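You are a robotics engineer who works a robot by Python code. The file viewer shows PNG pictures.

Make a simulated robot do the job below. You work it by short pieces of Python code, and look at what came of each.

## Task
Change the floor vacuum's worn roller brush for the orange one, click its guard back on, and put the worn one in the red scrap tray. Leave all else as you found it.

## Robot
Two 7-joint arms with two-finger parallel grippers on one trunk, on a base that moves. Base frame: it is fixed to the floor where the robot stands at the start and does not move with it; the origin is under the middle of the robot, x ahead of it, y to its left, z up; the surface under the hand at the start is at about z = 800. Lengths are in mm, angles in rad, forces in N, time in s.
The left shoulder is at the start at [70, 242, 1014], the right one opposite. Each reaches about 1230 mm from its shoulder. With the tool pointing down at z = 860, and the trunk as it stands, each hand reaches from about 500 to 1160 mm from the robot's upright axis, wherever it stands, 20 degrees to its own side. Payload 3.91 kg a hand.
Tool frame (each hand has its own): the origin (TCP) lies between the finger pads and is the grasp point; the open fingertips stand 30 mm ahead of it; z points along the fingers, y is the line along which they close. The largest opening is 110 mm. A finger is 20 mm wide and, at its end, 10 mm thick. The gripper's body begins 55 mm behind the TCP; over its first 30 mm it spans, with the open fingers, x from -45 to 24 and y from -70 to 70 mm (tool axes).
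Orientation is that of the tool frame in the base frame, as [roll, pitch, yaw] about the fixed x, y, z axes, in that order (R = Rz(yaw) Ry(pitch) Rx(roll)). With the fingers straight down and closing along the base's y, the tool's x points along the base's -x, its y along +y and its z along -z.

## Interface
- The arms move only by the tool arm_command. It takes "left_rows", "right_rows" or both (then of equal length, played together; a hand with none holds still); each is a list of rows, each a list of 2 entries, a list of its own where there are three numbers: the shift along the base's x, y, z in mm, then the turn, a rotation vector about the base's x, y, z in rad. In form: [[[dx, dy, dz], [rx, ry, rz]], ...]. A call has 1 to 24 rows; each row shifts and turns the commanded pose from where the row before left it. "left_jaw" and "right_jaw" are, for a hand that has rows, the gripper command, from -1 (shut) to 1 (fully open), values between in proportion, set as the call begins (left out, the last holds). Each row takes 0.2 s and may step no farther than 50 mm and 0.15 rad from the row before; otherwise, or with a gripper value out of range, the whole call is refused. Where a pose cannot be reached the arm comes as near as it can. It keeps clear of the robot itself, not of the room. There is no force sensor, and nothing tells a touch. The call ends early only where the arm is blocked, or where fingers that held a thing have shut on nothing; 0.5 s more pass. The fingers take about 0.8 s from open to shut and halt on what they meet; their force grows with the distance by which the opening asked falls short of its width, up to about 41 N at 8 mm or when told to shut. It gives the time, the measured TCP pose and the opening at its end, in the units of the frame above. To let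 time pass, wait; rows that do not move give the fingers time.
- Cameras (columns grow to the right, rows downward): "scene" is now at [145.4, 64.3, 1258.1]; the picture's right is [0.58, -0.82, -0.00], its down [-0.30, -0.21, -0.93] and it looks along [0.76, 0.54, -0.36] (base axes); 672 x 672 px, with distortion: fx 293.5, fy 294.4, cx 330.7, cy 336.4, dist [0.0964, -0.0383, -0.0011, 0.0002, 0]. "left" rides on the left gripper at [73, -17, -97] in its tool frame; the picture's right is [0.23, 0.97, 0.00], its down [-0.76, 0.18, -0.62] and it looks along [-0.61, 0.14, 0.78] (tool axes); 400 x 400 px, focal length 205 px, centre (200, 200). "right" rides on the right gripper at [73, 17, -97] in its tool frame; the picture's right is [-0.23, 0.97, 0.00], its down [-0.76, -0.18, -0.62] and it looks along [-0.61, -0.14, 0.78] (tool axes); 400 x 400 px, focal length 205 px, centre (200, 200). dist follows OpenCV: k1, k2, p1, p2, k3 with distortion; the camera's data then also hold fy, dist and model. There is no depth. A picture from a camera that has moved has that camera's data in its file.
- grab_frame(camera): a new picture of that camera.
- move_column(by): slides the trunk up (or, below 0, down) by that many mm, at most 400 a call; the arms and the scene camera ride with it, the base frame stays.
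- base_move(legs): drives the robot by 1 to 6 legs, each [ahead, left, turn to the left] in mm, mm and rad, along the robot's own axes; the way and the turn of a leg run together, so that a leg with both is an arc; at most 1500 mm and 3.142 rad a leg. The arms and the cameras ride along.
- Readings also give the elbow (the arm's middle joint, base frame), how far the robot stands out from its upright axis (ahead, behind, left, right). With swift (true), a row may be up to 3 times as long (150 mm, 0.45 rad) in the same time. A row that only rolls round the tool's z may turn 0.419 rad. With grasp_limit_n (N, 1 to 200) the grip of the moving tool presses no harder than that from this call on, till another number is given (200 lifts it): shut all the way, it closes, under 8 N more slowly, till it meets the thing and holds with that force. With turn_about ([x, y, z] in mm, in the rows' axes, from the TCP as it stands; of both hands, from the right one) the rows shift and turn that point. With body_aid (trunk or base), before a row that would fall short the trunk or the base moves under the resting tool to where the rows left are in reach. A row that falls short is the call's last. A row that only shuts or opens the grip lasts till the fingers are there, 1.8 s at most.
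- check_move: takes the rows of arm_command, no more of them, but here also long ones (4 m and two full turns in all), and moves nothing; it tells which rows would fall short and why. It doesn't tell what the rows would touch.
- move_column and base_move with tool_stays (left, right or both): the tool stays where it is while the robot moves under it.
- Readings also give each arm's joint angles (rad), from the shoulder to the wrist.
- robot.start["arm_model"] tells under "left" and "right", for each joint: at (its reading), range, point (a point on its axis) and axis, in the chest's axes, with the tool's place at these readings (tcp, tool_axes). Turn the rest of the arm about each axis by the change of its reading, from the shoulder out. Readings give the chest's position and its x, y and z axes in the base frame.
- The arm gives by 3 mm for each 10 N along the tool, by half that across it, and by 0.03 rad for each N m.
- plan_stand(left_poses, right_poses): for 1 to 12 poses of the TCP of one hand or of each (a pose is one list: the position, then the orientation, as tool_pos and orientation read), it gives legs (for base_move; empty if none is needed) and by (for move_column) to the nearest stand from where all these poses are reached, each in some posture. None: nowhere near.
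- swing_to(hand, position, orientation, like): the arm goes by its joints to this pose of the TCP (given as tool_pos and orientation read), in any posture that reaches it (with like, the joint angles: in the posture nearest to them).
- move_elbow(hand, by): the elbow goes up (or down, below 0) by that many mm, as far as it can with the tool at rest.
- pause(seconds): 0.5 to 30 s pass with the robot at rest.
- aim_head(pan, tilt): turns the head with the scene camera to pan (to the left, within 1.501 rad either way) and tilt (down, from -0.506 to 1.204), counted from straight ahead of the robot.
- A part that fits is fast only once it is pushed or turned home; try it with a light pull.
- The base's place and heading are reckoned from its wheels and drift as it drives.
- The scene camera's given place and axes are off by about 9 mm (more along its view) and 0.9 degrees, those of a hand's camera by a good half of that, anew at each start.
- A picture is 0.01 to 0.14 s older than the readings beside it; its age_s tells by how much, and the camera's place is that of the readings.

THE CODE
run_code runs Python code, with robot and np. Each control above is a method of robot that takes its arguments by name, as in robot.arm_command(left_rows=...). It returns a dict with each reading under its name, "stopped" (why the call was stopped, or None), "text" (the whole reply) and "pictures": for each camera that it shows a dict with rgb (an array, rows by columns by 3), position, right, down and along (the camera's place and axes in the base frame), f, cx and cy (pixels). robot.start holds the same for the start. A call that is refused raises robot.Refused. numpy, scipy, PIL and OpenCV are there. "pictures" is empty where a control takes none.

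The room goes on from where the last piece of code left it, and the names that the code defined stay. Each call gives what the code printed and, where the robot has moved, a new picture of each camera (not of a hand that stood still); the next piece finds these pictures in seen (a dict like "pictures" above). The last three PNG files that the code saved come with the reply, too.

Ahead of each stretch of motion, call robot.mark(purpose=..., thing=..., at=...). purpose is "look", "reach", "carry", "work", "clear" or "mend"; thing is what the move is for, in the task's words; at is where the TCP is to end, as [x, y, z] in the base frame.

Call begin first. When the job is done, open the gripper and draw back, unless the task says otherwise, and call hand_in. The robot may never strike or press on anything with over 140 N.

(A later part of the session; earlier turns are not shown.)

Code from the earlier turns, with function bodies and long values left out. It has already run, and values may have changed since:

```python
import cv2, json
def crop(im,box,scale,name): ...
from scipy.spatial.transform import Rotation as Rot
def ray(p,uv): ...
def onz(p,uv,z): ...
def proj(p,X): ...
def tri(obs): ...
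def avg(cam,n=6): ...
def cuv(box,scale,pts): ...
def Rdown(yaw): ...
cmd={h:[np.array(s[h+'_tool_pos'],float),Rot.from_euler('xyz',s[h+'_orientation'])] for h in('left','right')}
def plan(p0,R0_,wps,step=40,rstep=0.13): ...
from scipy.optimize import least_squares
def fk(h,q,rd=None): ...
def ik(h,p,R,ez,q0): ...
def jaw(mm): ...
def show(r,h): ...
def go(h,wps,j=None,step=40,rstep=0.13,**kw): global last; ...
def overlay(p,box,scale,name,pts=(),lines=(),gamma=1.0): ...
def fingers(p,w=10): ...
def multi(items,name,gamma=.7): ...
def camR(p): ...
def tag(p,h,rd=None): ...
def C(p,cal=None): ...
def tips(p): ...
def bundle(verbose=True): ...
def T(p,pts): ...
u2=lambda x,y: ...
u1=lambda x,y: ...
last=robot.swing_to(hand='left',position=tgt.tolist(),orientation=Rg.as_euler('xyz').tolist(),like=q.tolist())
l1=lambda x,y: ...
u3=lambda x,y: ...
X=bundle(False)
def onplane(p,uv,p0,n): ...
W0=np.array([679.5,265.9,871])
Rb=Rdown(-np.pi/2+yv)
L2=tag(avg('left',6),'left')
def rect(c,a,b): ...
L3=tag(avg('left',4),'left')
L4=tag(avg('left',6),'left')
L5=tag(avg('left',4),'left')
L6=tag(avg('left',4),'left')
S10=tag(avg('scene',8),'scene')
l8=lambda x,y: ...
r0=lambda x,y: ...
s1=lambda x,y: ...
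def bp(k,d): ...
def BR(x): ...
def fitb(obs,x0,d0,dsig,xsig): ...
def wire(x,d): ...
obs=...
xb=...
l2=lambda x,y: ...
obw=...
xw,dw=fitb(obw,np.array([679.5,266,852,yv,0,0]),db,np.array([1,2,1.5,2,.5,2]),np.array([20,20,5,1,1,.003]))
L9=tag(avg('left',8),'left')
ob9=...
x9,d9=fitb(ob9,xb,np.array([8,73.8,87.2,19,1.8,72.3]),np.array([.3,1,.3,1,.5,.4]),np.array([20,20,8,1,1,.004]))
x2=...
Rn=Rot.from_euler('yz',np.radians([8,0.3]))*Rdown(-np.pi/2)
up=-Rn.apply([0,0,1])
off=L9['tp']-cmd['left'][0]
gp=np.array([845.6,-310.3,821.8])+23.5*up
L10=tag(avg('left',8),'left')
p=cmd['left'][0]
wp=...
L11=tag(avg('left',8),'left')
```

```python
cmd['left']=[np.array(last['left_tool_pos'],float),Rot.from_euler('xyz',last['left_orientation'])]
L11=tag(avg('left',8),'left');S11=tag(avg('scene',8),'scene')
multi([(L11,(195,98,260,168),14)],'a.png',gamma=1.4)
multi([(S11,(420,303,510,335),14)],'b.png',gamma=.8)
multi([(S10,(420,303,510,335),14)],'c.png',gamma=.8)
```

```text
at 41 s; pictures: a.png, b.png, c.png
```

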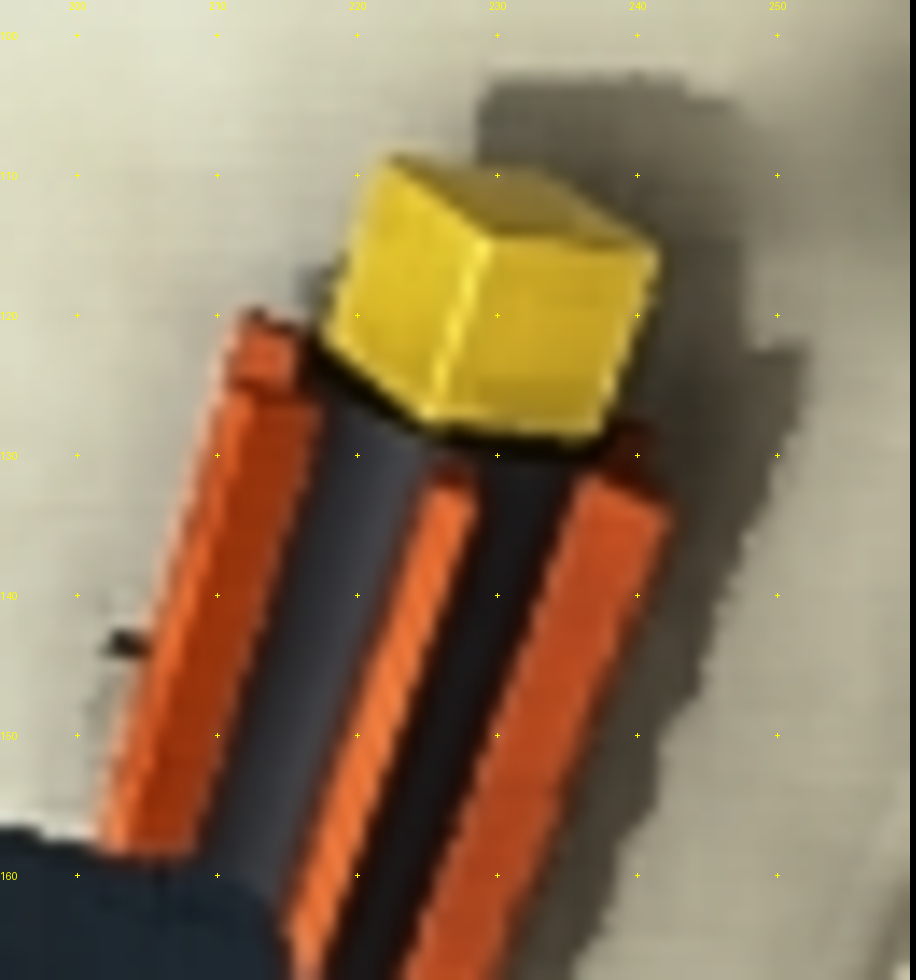

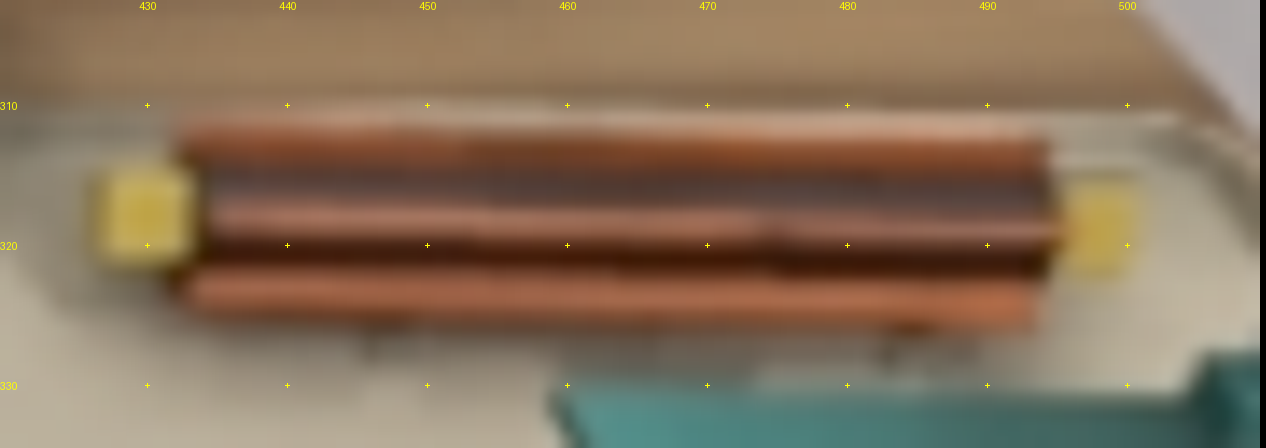

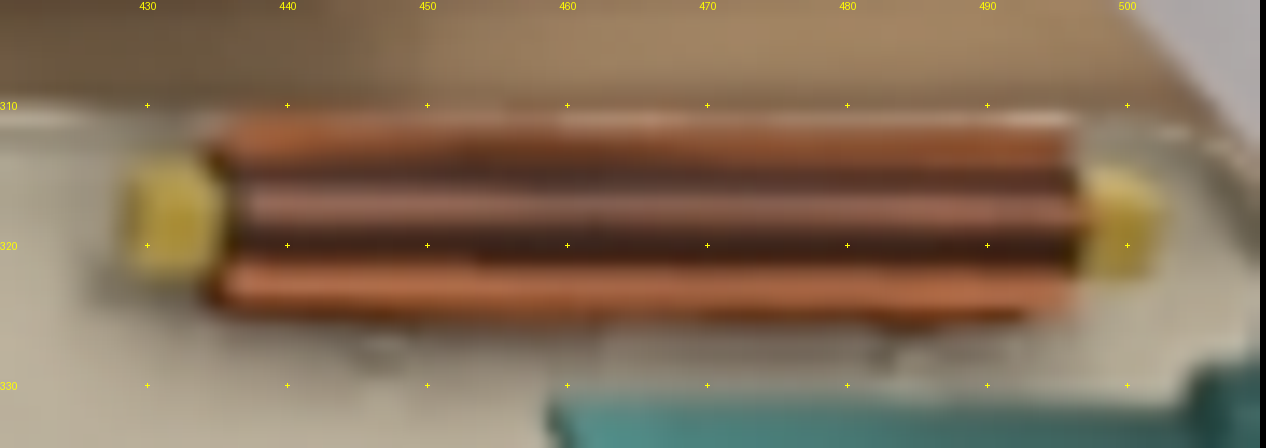

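```python
D0=np.array([7.9,73.8,87.2,18.9,1.6,72.2]);DS=np.array([.3,1,.3,.4,.3,.4])
ob11=[(L11,('b',1,1,1),(229.3,114.3)),(L11,('b',-1,1,1),(221.4,108.2)),(L11,('b',1,1,-1),(242,115.2)),(L11,('b',-1,1,-1),(233.5,109.5)),
(L11,('b',1,.5,1),(225,127.7)),(L11,('b',-1,.5,1),(217.2,121.7)),(L11,('b',1,.5,-1),(237.3,128.7)),
(L11,('f',60,1,0),(227,132.6)),(L11,('f',120,1,-1),(242.5,134.4)),(L11,('f',0,1,0),(211.5,125.3)),
(S11,('f',60,1,0),(433,310.6)),(S11,('f',60,-1,0),(494,311.8)),(S11,('f',0,1,0),(434.7,317.7)),(S11,('f',0,-1,0),(496.3,319)),(S11,('f',-60,1,0),(433.2,324.3)),(S11,('f',-60,-1,0),(494,325.5))]
x11,d11=fitb(ob11,np.array([845,-305,822,0,np.radians(-60),0]),D0,DS,np.array([20,20,1,1,1,.002]))
def Rt(roll,yaw): return Rot.from_euler('yz',[np.radians(roll),yaw])*Rdown(-np.pi/2)
def at(c,roll,yaw,d): R=Rt(roll,yaw);return (np.array(c)-d*R.apply([0,0,1]),R)
c=x11[:3]
rows,_,_=plan(*cmd['left'],[at(c,-23,0,70),at(c,-23,0,25),at(c,24,0,25),at(c,-14,0,21)],step=60,rstep=.2)
print(robot.check_move(left_rows=rows)['text'])
overlay(C(L11),(180,90,270,200),9,'a.png',lines=wire(x11,d11),gamma=1.3)
```

```text
pose [ 842.193 -303.276  822.328] [ -0.582 -57.936  -0.021] dims [ 7.879 73.881 87.498 19.263  1.532 72.436] sd [0.797 0.328 0.729] [0.531 0.922 0.112] cost 9.934255179477548
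every row is in reach
at 41 s; pictures: scene, a.png
```

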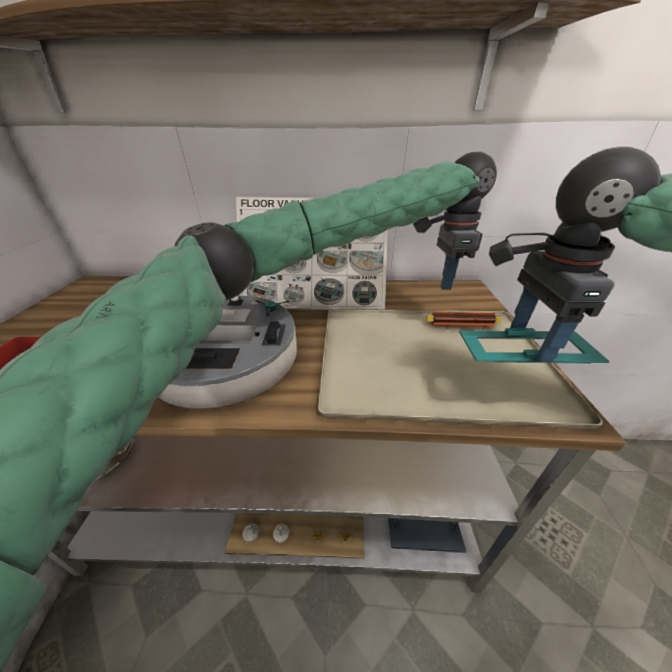

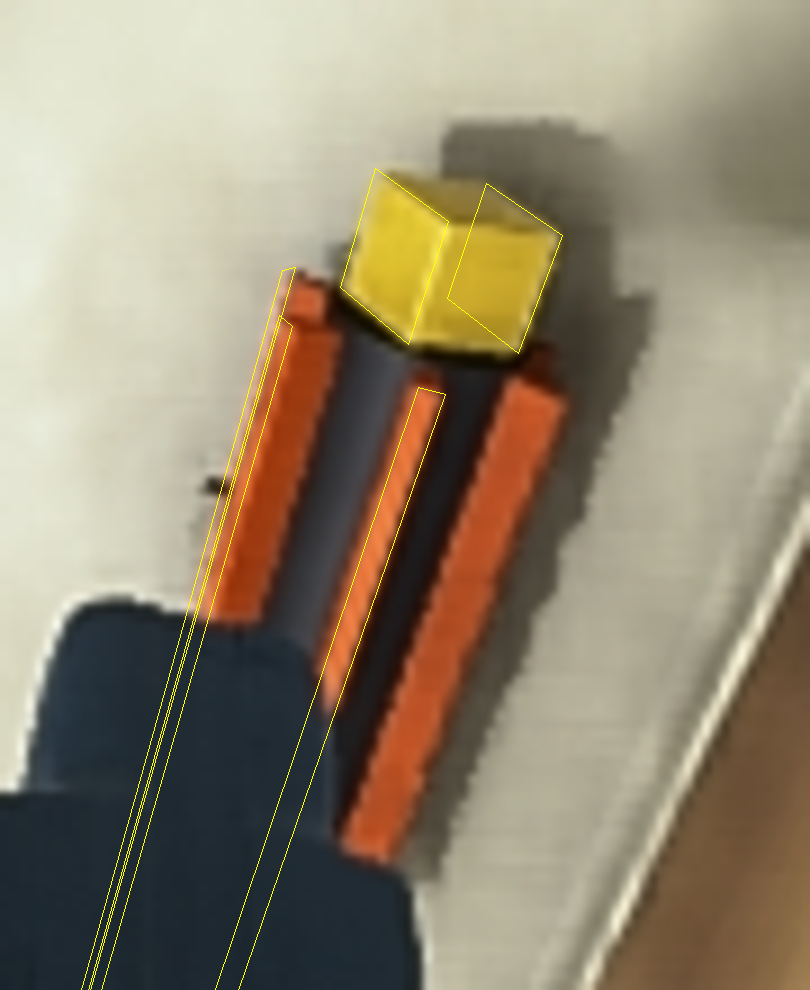

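```python
c=np.array([843,-303,822.]);yb=np.radians(0.3)
robot.mark(purpose='mend',thing='orange roller brush',at=at(c,-22,yb,24.5)[0].round(1).tolist())
r=go('left',[at(c,-14,yb,88),at(c-[1,1,0],-22,yb,58)],j=jaw(50),step=22,rstep=.1)
L12=tag(avg('left',8),'left');print(L12['tp'])
overlay(C(L12),(130,0,290,250),5,'a.png',lines=wire(x11,d11),gamma=1.3)
multi([(L12,(185,0,265,65),10),(L12,(160,205,210,245),10)],'b.png',gamma=1.2)
```

```text
left pos [818.3, -306.0, 877.0] cmd [ 820.273 -304.114  875.777] roterr [ 0.    -0.005 -0.002] open 49.9 stopped None q [1.653, -0.042, -1.578, 1.34, 1.26, -1.503, -0.171] elbow [607.0, 182.0, 1056.2] t 42.6
[ 819.434 -304.777  878.214]
at 43 s; pictures: scene, left, a.png, b.png
```

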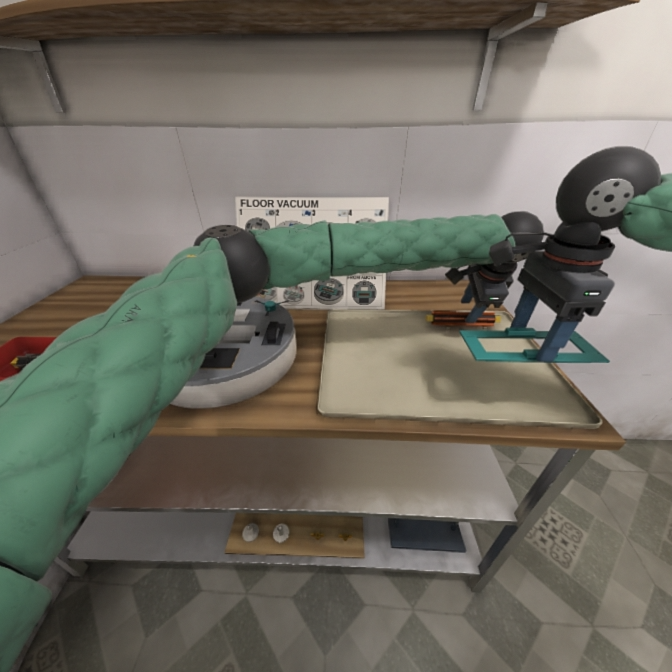

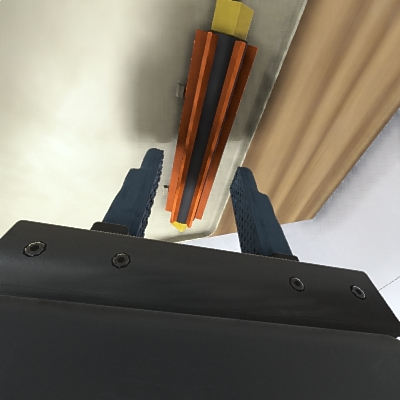

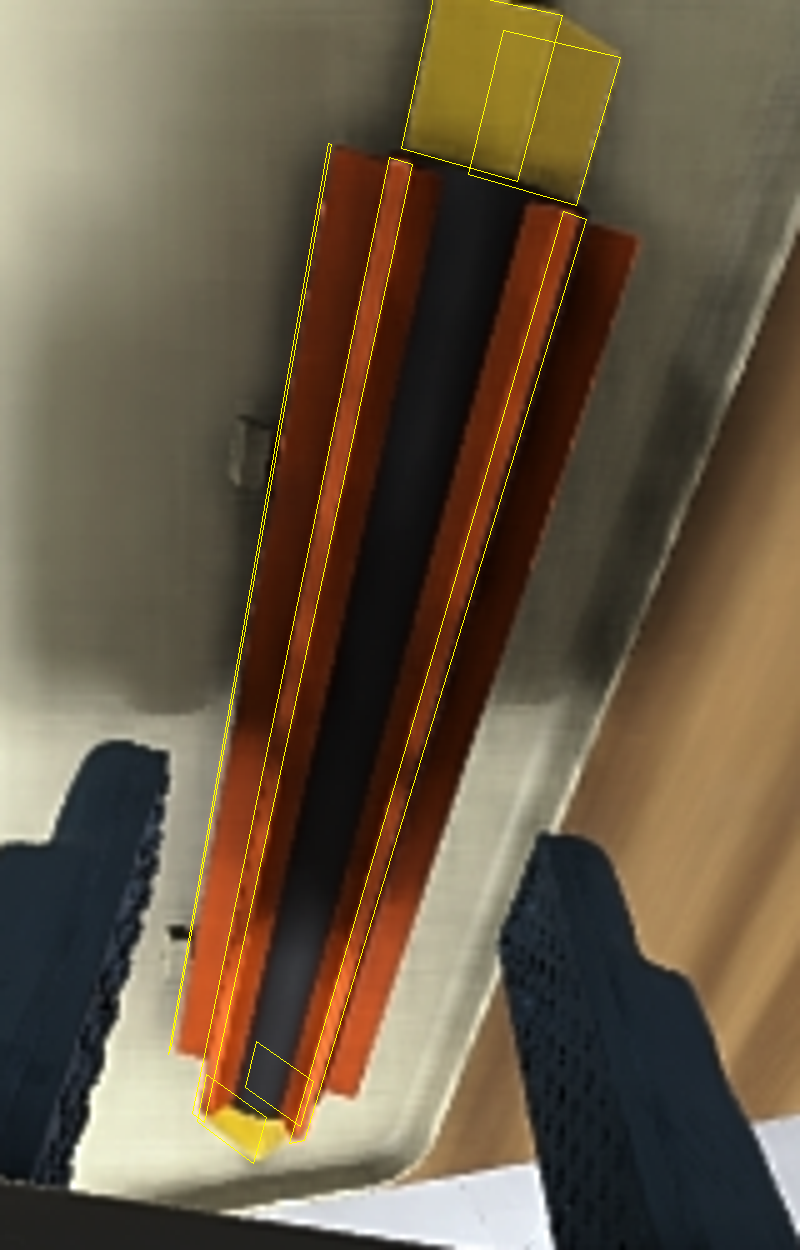

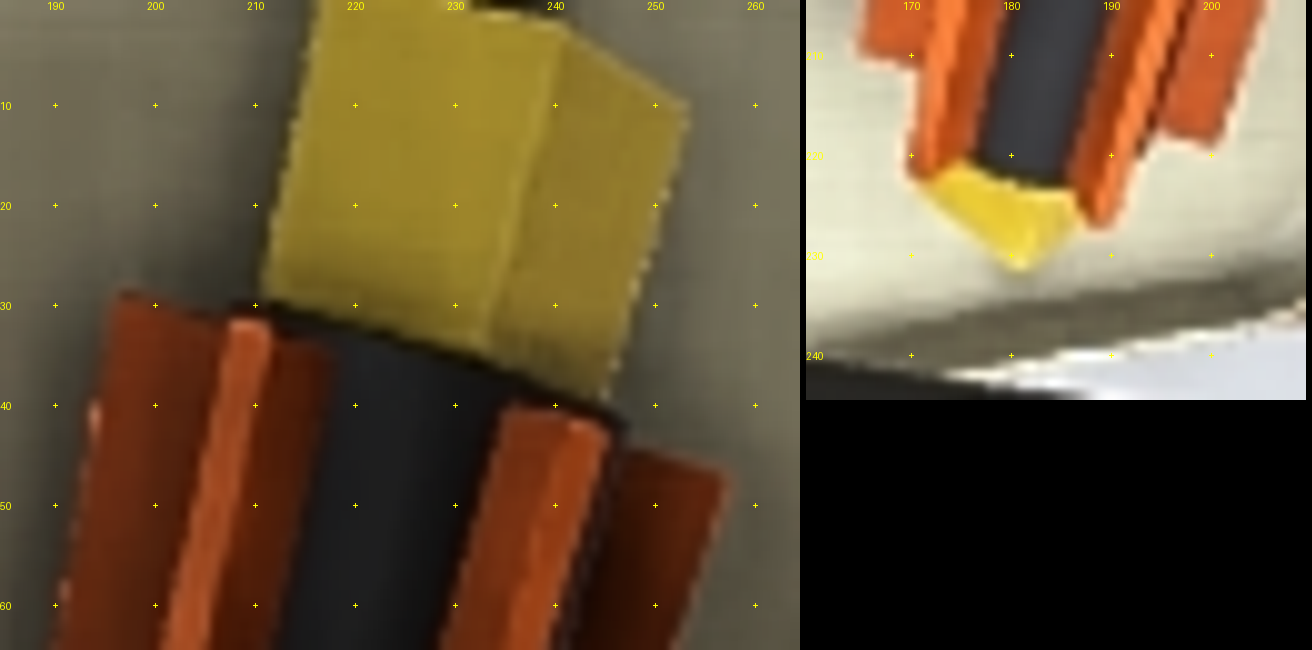

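```python
c=np.array([842.4,-303.3,822.3]);yb=np.radians(-0.3)
off=np.array([-1.,-1,1.3])
r=go('left',[at(c-off,-22,yb,24.5)],j=jaw(45),step=12)
r=go('left',[at(c-off,-22,yb,24.5)],j=-1,grasp_limit_n=18)
L13=tag(avg('left',4),'left');print(L13['tp'],at(c,-22,yb,24.5)[0])
if 35<r['left_opening']<40:
    c2=np.array([843.3,-303.3,826.3]);y2=np.radians(0.4)
    r=go('left',[at(c-off+[0,0,4],-22,yb,24.5)]+[at(c2,a,y2,24.5) for a in np.linspace(-22,22,9)[1:]])
L14=tag(avg('left',6),'left');print(L14['tp'],T(L14,[0,0,24.5]))
multi([(L13,(130,0,290,250),4),(L14,(130,0,290,250),4)],'a.png',gamma=.9)
```

```text
left pos [832.7, -305.0, 846.0] cmd [ 834.222 -302.252  843.716] roterr [ 0.003 -0.003 -0.002] open 44.8 stopped None q [1.616, -0.047, -1.595, 1.311, 1.234, -1.471, -0.197] elbow [608.0, 178.3, 1035.9] t 43.6
left pos [832.7, -305.2, 845.8] cmd [ 834.222 -302.252  843.716] roterr [0.001 0.001 0.   ] open 36.8 stopped None q [1.621, -0.047, -1.6, 1.309, 1.243, -1.466, -0.197] elbow [608.9, 179.4, 1037.4] t 44.6
[ 834.06  -304.239  845.48 ] [ 833.222 -303.252  845.016]
left pos [850.6, -305.1, 850.1] cmd [ 852.478 -303.236  849.016] roterr [-0.007 -0.    -0.003] open 37.0 stopped None q [1.531, -0.234, -1.395, 0.714, 1.726, -1.866, -0.569] elbow [586.9, 80.7, 998.1] t 46.9
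[ 852.055 -304.861  850.629] [ 842.832 -305.048  827.932]
at 47 s; pictures: scene, left, a.png
```

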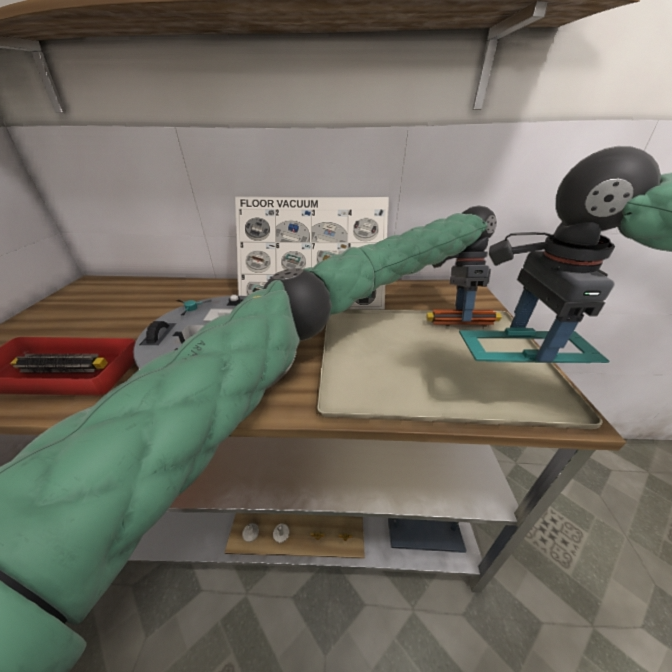

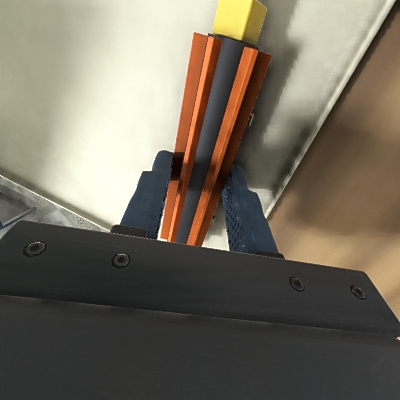

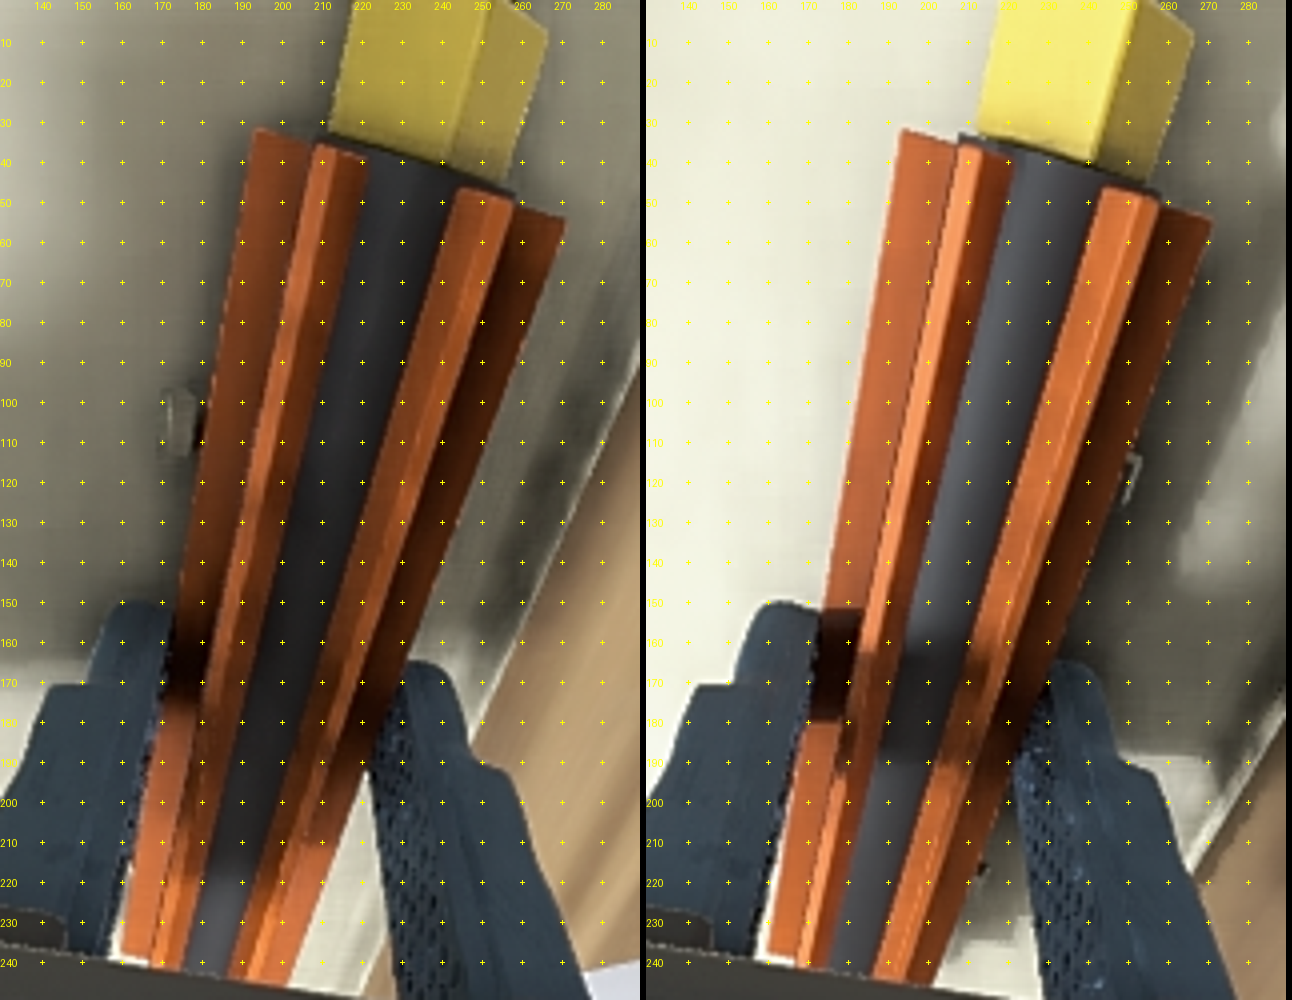

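```python
c3=np.array([843.8,-303.3,820.6])
r=go('left',[at(c3,22,y2,24.5)],step=3)
r=go('left',[at(c3,22,y2,24.5)],j=jaw(46))
r=go('left',[at(c3,a,y2,d) for a,d in zip(np.linspace(22,-14,7)[1:],np.linspace(24.5,20.5,7)[1:])])
L15=tag(avg('left',8),'left');print(L15['tp'],T(L15,[0,0,20.5]))
multi([(L15,(130,0,290,250),4),(L10,(130,0,290,250),4)],'a.png',gamma=.9)
multi([(L15,(185,0,280,70),12)],'b.png',gamma=1)
```

```text
left pos [851.8, -302.6, 845.7] cmd [ 852.978 -303.236  843.316] roterr [-0.003 -0.001 -0.003] open 37.0 stopped None q [1.527, -0.234, -1.396, 0.714, 1.721, -1.862, -0.569] elbow [587.1, 79.0, 995.2] t 47.6
left pos [850.7, -304.3, 845.3] cmd [ 852.978 -303.236  843.316] roterr [-0.002 -0.001 -0.003] open 45.6 stopped None q [1.525, -0.232, -1.396, 0.717, 1.719, -1.864, -0.567] elbow [586.3, 81.8, 994.5] t 48.8
left pos [836.8, -304.6, 842.0] cmd [ 838.841 -303.335  840.491] roterr [ 0.002  0.002 -0.001] open 45.6 stopped None q [1.599, -0.068, -1.564, 1.222, 1.353, -1.513, -0.271] elbow [605.9, 169.7, 1024.8] t 50.6
[ 837.239 -303.294  841.606] [ 842.154 -303.269  821.704]
at 51 s; pictures: scene, left, a.png, b.png
```

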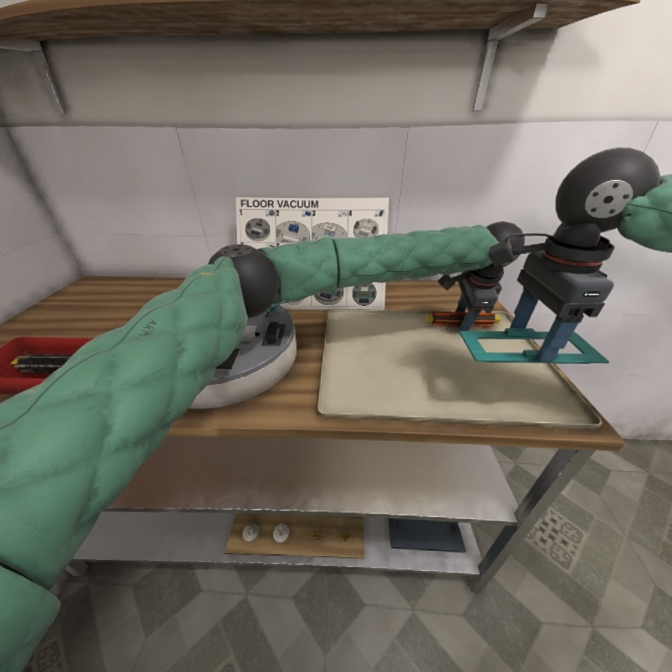

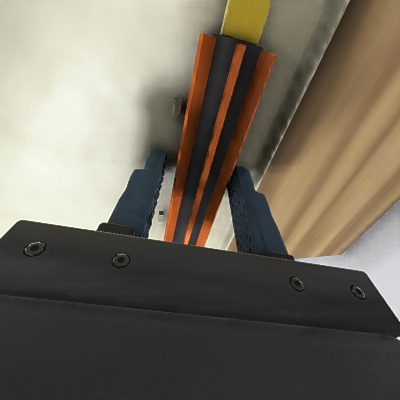

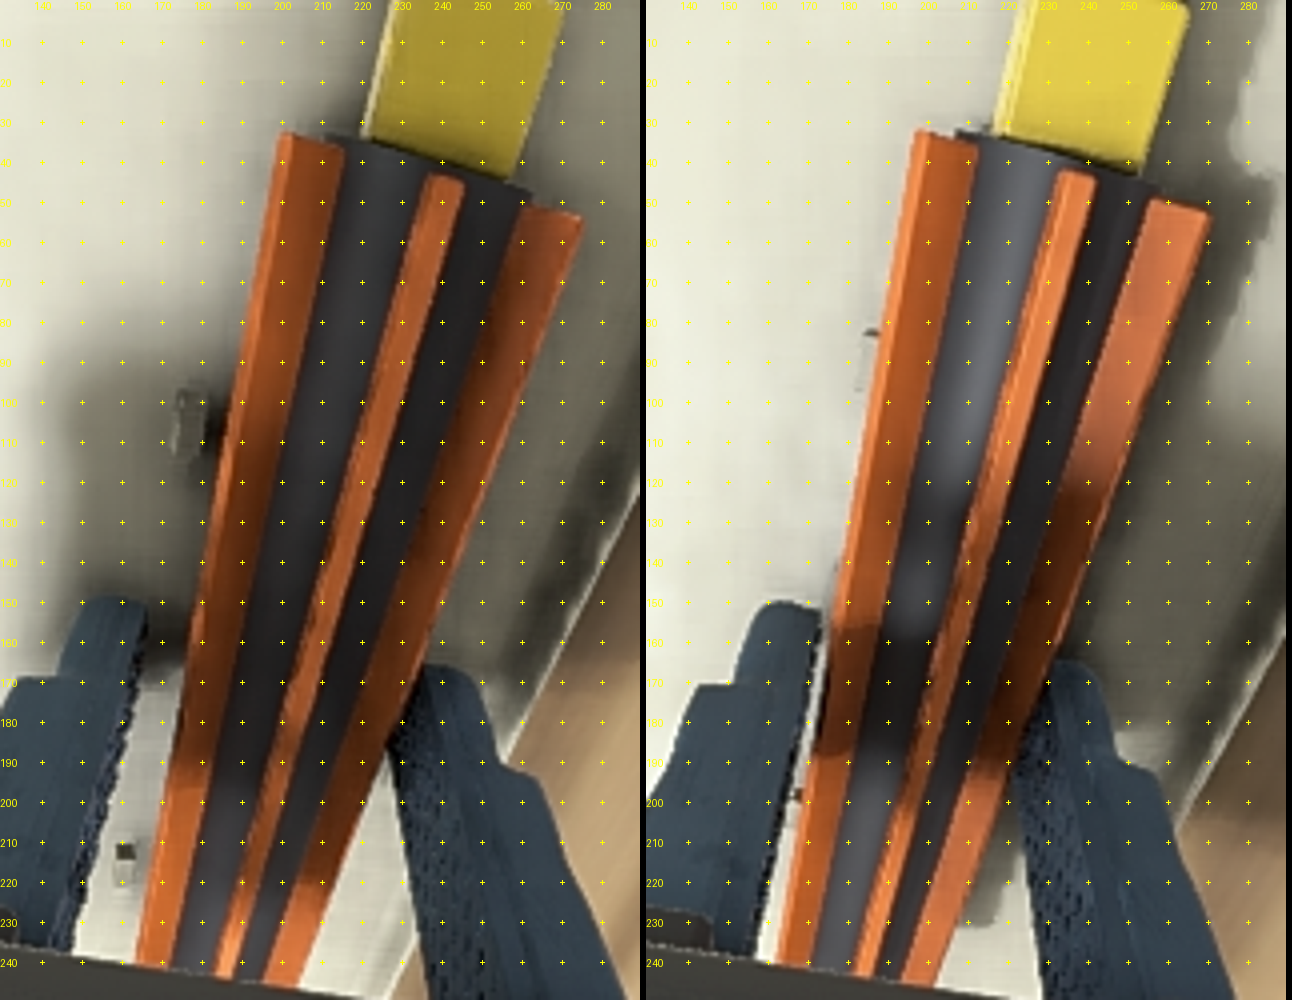

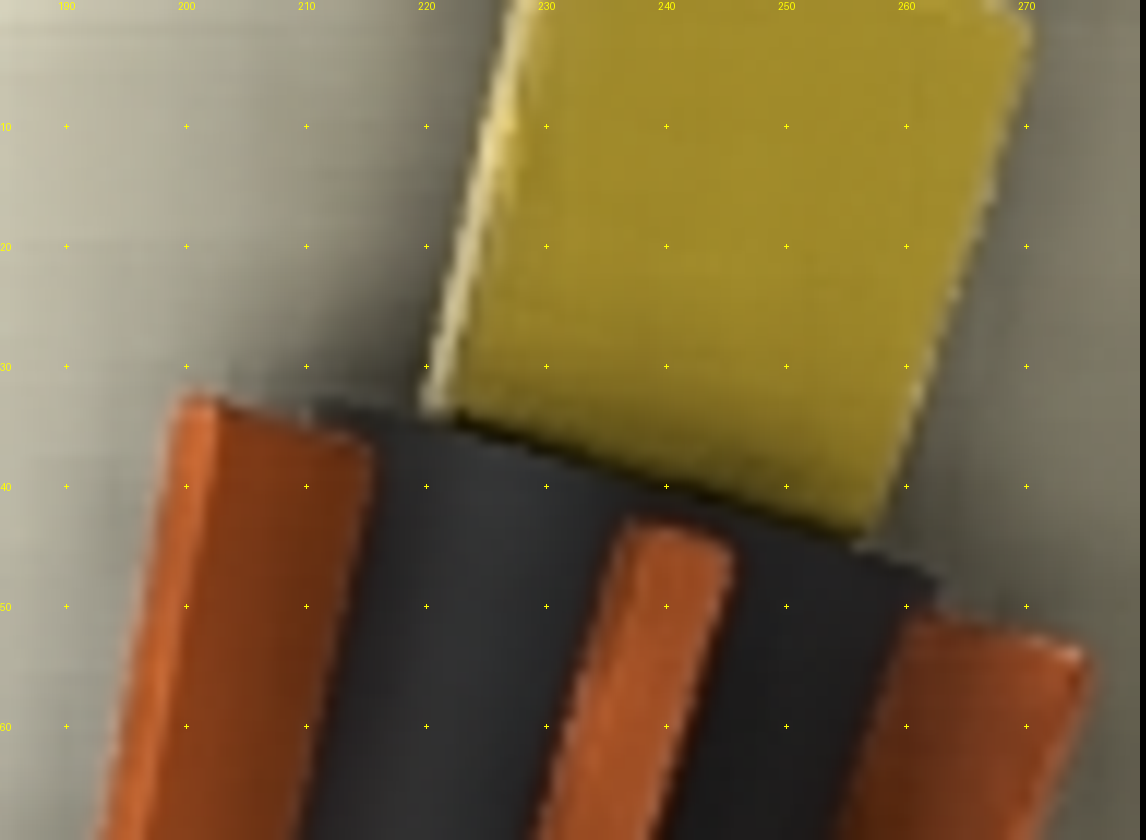

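```python
c4=c3+[1.3,0,0]
r=go('left',[at(c4,-14.3,y2,20.3)],j=-1,grasp_limit_n=28)
L16=tag(avg('left',4),'left');print(L16['tp'])
robot.mark(purpose='carry',thing='orange roller brush to the floor vacuum',at=[679.3,265.9,874])
r=go('left',[at(c4+[0,0,dz],a,y2,20.3) for dz,a in((4,-14.3),(11,-14),(22,-13),(37,-11),(55,-9),(72,-7))])
L17=tag(avg('left',6),'left');print(L17['tp'])
multi([(L16,(130,0,290,250),3),(L17,(130,0,290,250),3),(L6,(130,0,290,250),3)],'a.png',gamma=.9)
multi([(L17,(185,0,280,70),12)],'b.png',gamma=1)
```

```text
left pos [836.8, -304.0, 841.6] cmd [ 840.086 -303.335  840.271] roterr [ 0.002 -0.002 -0.001] open 36.8 stopped None q [1.599, -0.066, -1.566, 1.223, 1.346, -1.51, -0.269] elbow [605.6, 168.8, 1030.0] t 51.6
[ 838.158 -303.93   843.342]
left pos [839.2, -304.1, 913.5] cmd [ 842.626 -303.317  912.749] roterr [-0.006 -0.    -0.004] open 36.9 stopped None q [1.651, -0.091, -1.482, 1.131, 1.487, -1.625, -0.349] elbow [603.2, 155.3, 1055.7] t 53.2
[ 841.142 -302.74   913.875]
at 53 s; pictures: scene, left, a.png, b.png
```

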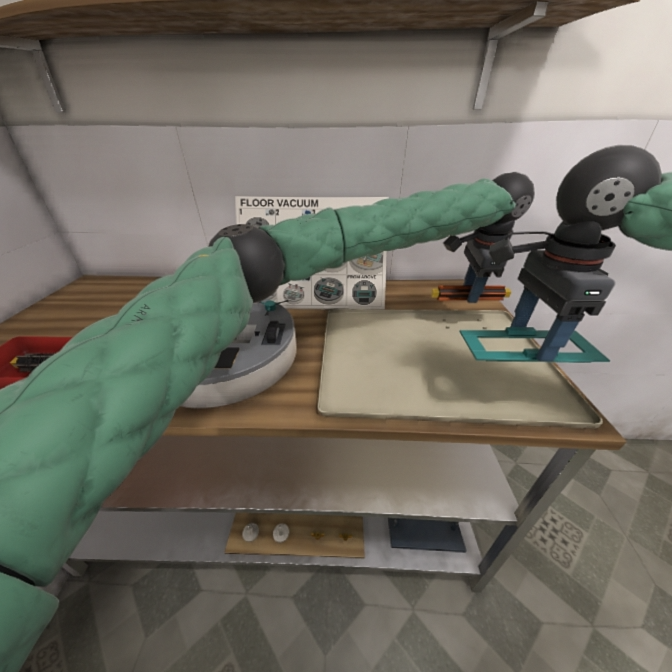

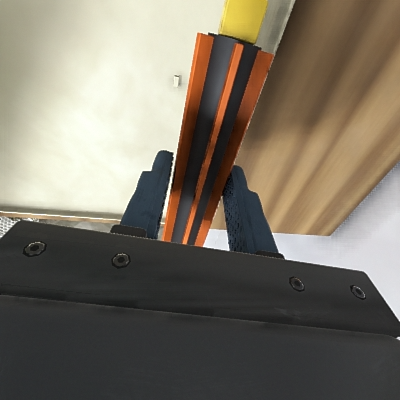

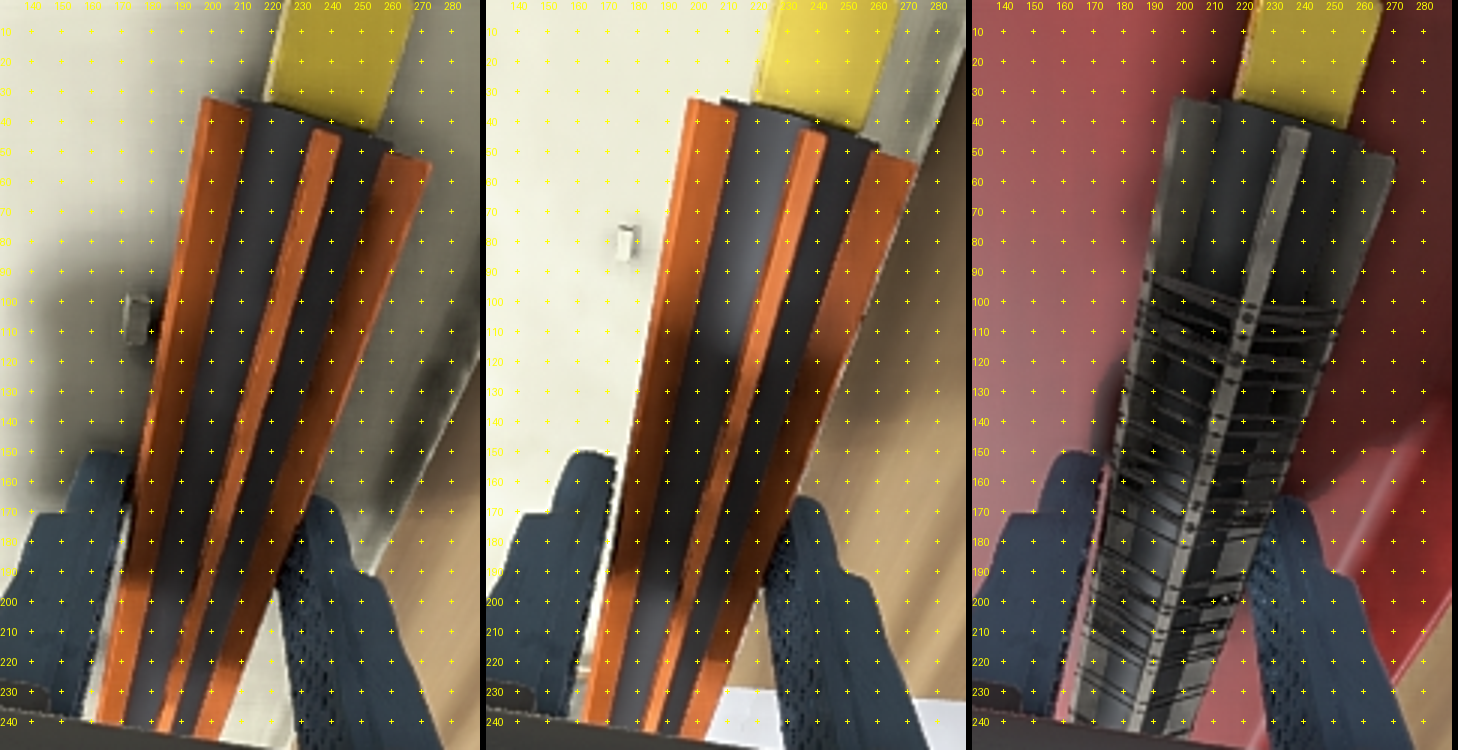

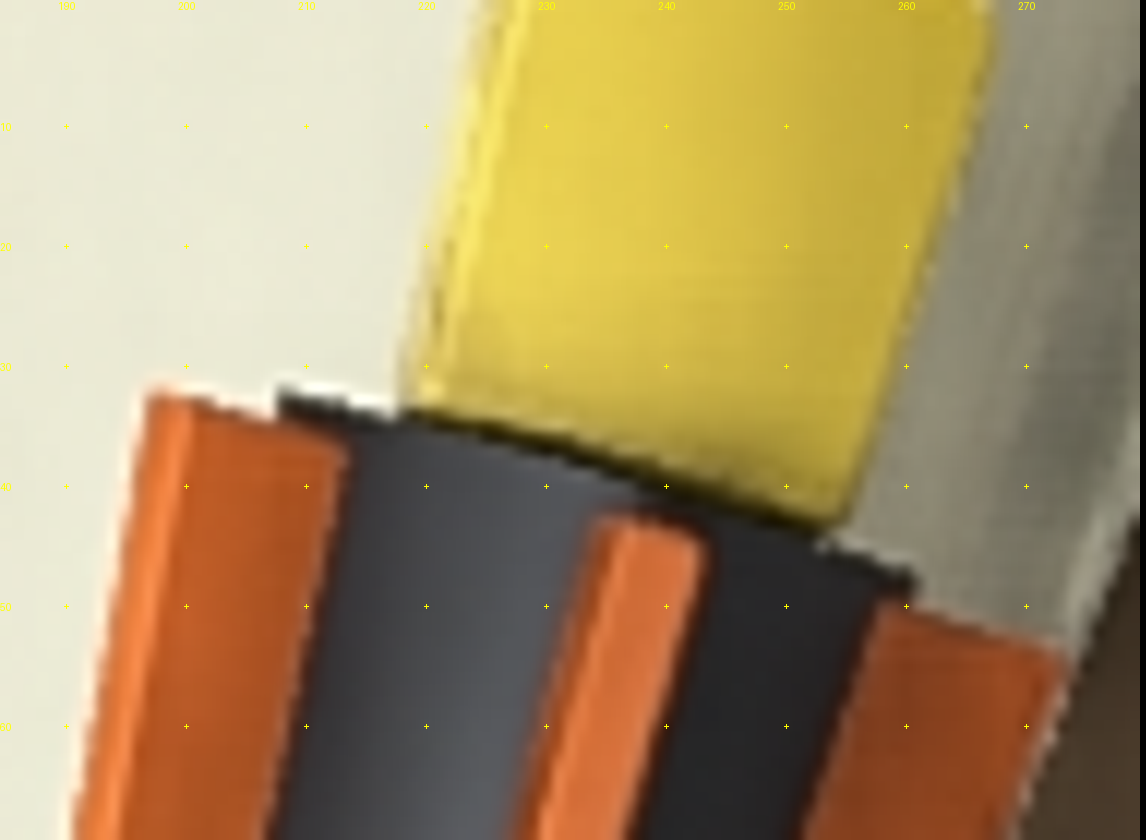

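```python
from scipy.interpolate import PchipInterpolator
def smooth(h,pts,R1_,n,rfrac=.7):
    P=np.array([cmd[h][0]]+[np.array(p,float) for p in pts]);d=np.r_[0,np.cumsum(np.linalg.norm(np.diff(P,axis=0),axis=1))]
    f=PchipInterpolator(d,P);i=np.arange(n);w=np.minimum(np.minimum((i+1)/4,(n-i)/5),1);u=np.cumsum(w)/w.sum()
    R0_=cmd[h][1];rv=(R1_*R0_.inv()).as_rotvec()
    return [(f(t*d[-1]),Rot.from_rotvec(rv*min(1,t/rfrac))*R0_,49.5) for t in u]
r=go('left',smooth('left',[(834,-265,942),(750,30,965),(688,225,962),(679.3,265.9,935),(679.3,265.9,906)],Rb,21))
L18=tag(avg('left',8),'left');print(L18['tp']);S18=tag(avg('scene',6),'scene')
multi([(L18,(100,0,330,250),3),(L2,(100,0,330,250),3)],'a.png',gamma=.8)
multi([(L18,(155,0,300,70),9)],'b.png',gamma=.8)
multi([(S18,(150,300,290,370),9)],'c.png',gamma=.8)
```

```text
left pos [677.7, 264.4, 907.3] cmd [679.3 265.9 906. ] roterr [ 0.001 -0.003 -0.003] open 36.9 stopped None q [1.571, 0.993, -1.388, 2.049, 1.644, -1.728, -0.475] elbow [395.5, 675.2, 1022.1] t 58.4
[677.933 264.805 907.131]
at 58 s; pictures: scene, left, a.png, b.png, c.png
```

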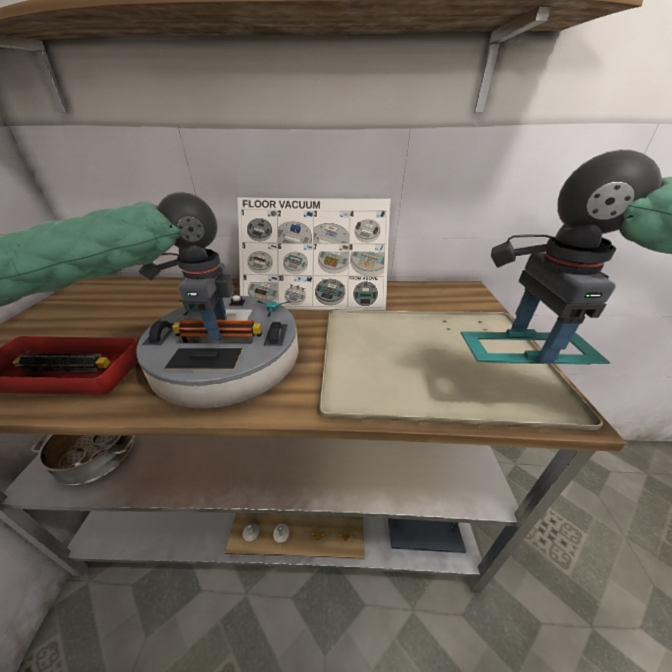

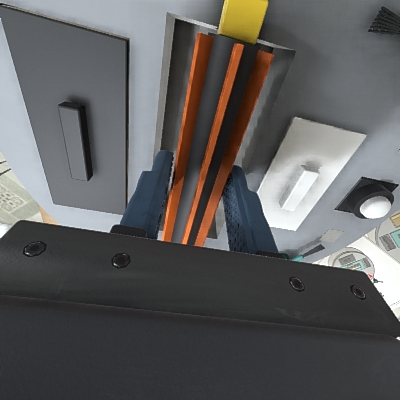

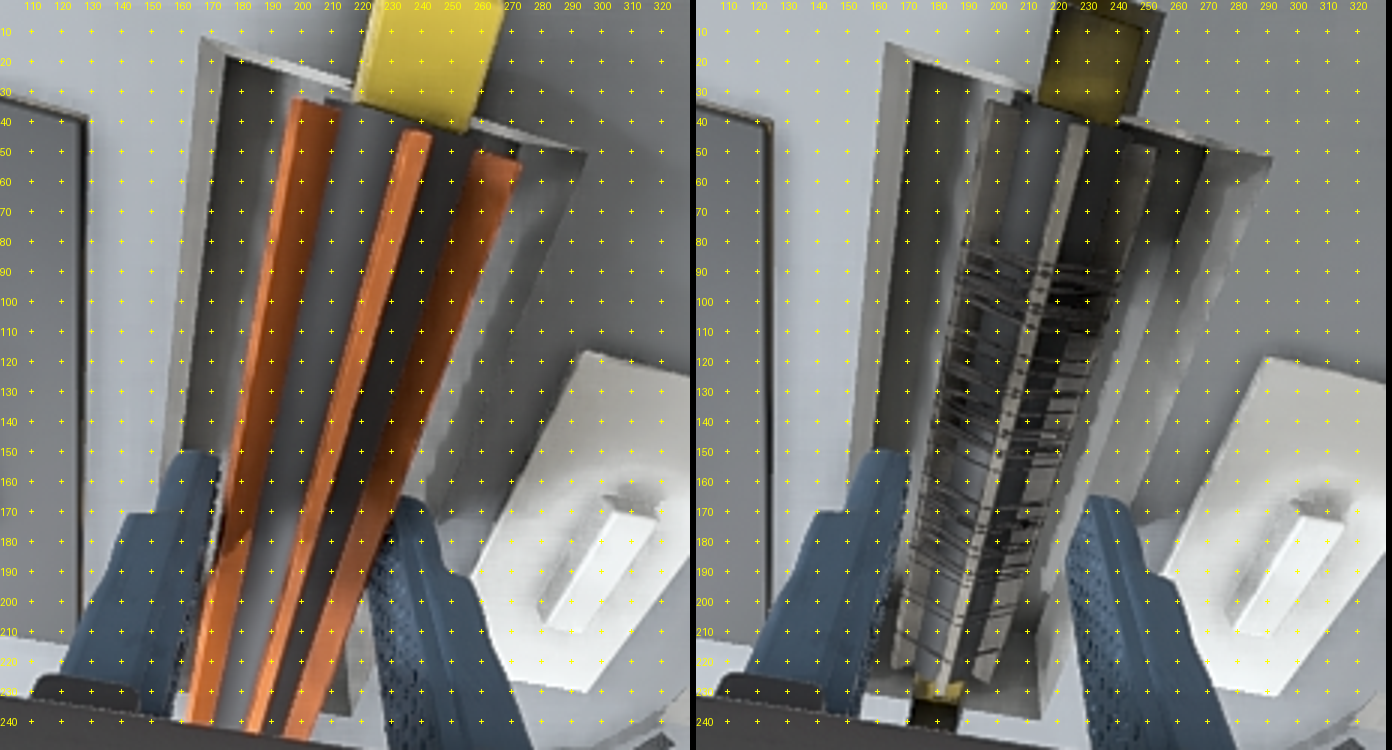

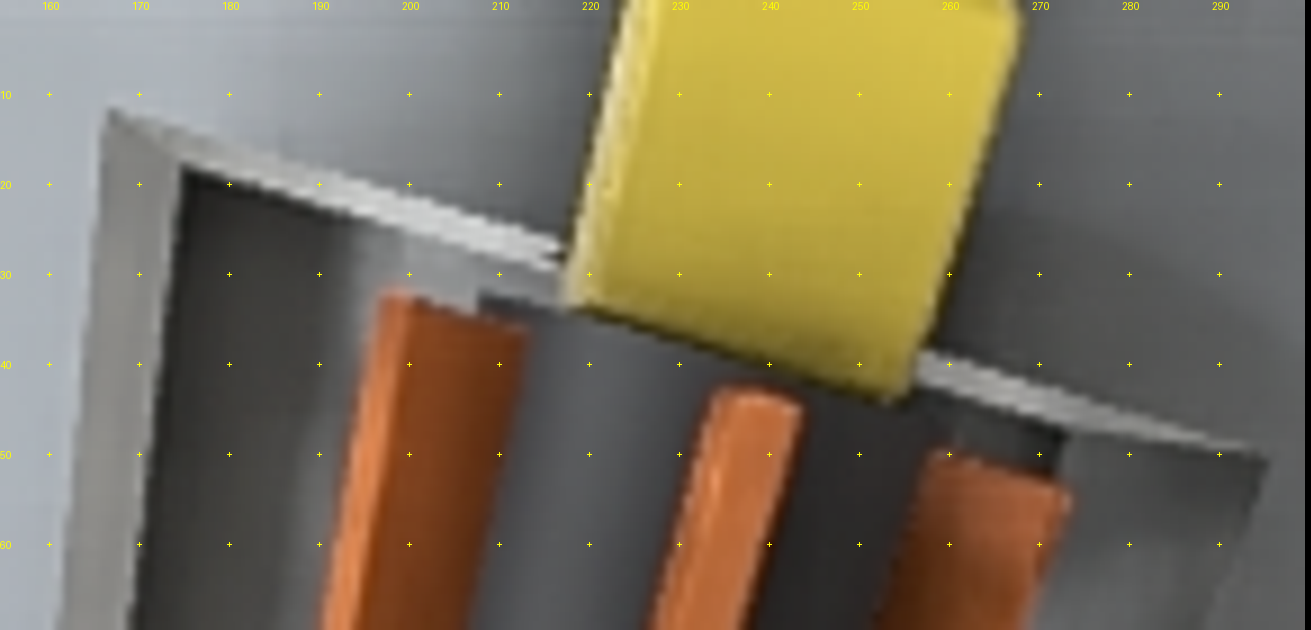

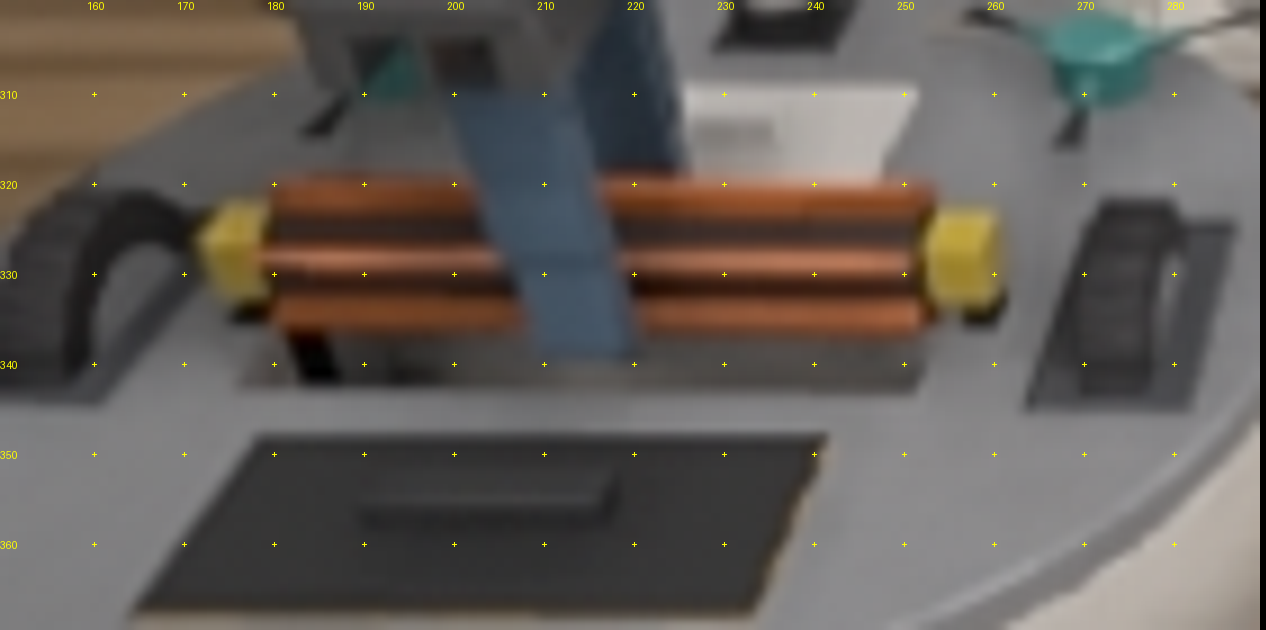

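```python
from scipy.ndimage import map_coordinates, gaussian_filter
def rectify(p,z=871,k=4,x0=560,y0=190,w=240,h=175):
    yy,xx=np.mgrid[0:h*k,0:w*k];P=np.stack([x0+xx/k,y0+h-yy/k,np.full(xx.shape,z)],-1).reshape(-1,3)
    uv=proj(C(p),P).reshape(h*k,w*k,2).astype(np.float32)
    return cv2.remap(p['rgb'],uv[...,0],uv[...,1],cv2.INTER_CUBIC)
wc=rect(W0,33.5,75.3)
EDG=[(X['lid2'],X['lid'],.3,.95),(X['lid'],X['lid3'],.03,.6),(X['bat3'],X['bat1'],.05,.95),(X['bat3'],X['bat4'],.03,.42),(X['bat1'],X['bat2'],.05,.85),(wc[1],wc[0],.02,.35),(wc[2],wc[3],.02,.3),(wc[1],wc[2],.02,.2),(wc[1],wc[2],.85,.98)]
def edgefit(p,EDG=EDG,rs=.003,vis=None):
    g=gaussian_filter(np.log(p['rgb'].astype(float).mean(2)+20),.7);q0=C(p)
    A=[];B=[]
    for a,b,t0,t1 in EDG:
        for t in np.linspace(t0,t1,12):A.append(a+(b-a)*t);B.append(a+(b-a)*(t+.01))
    A=np.array(A);B=np.array(B)
    def mv(x):
        R=Rot.from_rotvec(x[3:]);q=dict(q0);q['position']=p['tp']+x[:3]+R.apply(q0['position']-p['tp'])
        for k in('right','down','along'):q[k]=R.apply(q0[k])
        return q
    x=np.zeros(6)
    for w in(5,3,2):
        u=proj(mv(x),A);d=proj(mv(x),B)-u;d/=np.linalg.norm(d,axis=1,keepdims=True);n=d[:,::-1]*[1,-1]
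        ts=np.arange(-w,w+.01,.1);S=u[:,None]+n[:,None]*ts[None,:,None]
        v=sum(map_coordinates(g,[(S+k*d[:,None])[...,1],(S+k*d[:,None])[...,0]],order=3,mode='nearest') for k in(-1.5,0,1.5))
        gr=np.abs(np.gradient(v,axis=1));m=u+n*ts[gr.argmax(1)][:,None];ok=(u.min(1)>3)&(u.max(1)<396)
        o=least_squares(lambda x:np.r_[(((proj(mv(x),A)-m)*n).sum(1)*ok)/1.5,x[:3]/3,x[3:]/rs],x,loss='soft_l1',f_scale=.6,x_scale=[1,1,1,.003,.003,.003]);x=o.x
    return p['tp']+x[:3],Rot.from_rotvec(x[3:])*p['tR'],o.cost
for nm,p,d in(('L2',L2,23),('L3',L3,23),('L4',L4,23),('L5',L5,23),('L18',L18,20)):
    t,R,cst=edgefit(p);print(nm,t,'axis pt',t+R.apply([0,0,d]),np.degrees((R*Rb.inv()).as_rotvec()),round(cst,1))
```

```text
L2 [680.007 265.99  907.505] axis pt [679.963 266.112 884.506] [ 0.303  0.111 -0.199] 10.5
L3 [679.721 266.268 874.673] axis pt [679.601 266.42  851.674] [ 0.376  0.299 -0.285] 14.2
L4 [679.588 266.235 875.541] axis pt [679.469 266.16  852.541] [-0.188  0.297 -0.275] 12.1
L5 [679.728 266.132 894.995] axis pt [679.598 266.048 871.995] [-0.21   0.324 -0.228] 7.6
L18 [677.961 265.015 907.676] axis pt [678.028 265.031 887.676] [ 0.047 -0.192 -0.243] 13.2
at 58 s; pictures: none, as the robot has not moved
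```

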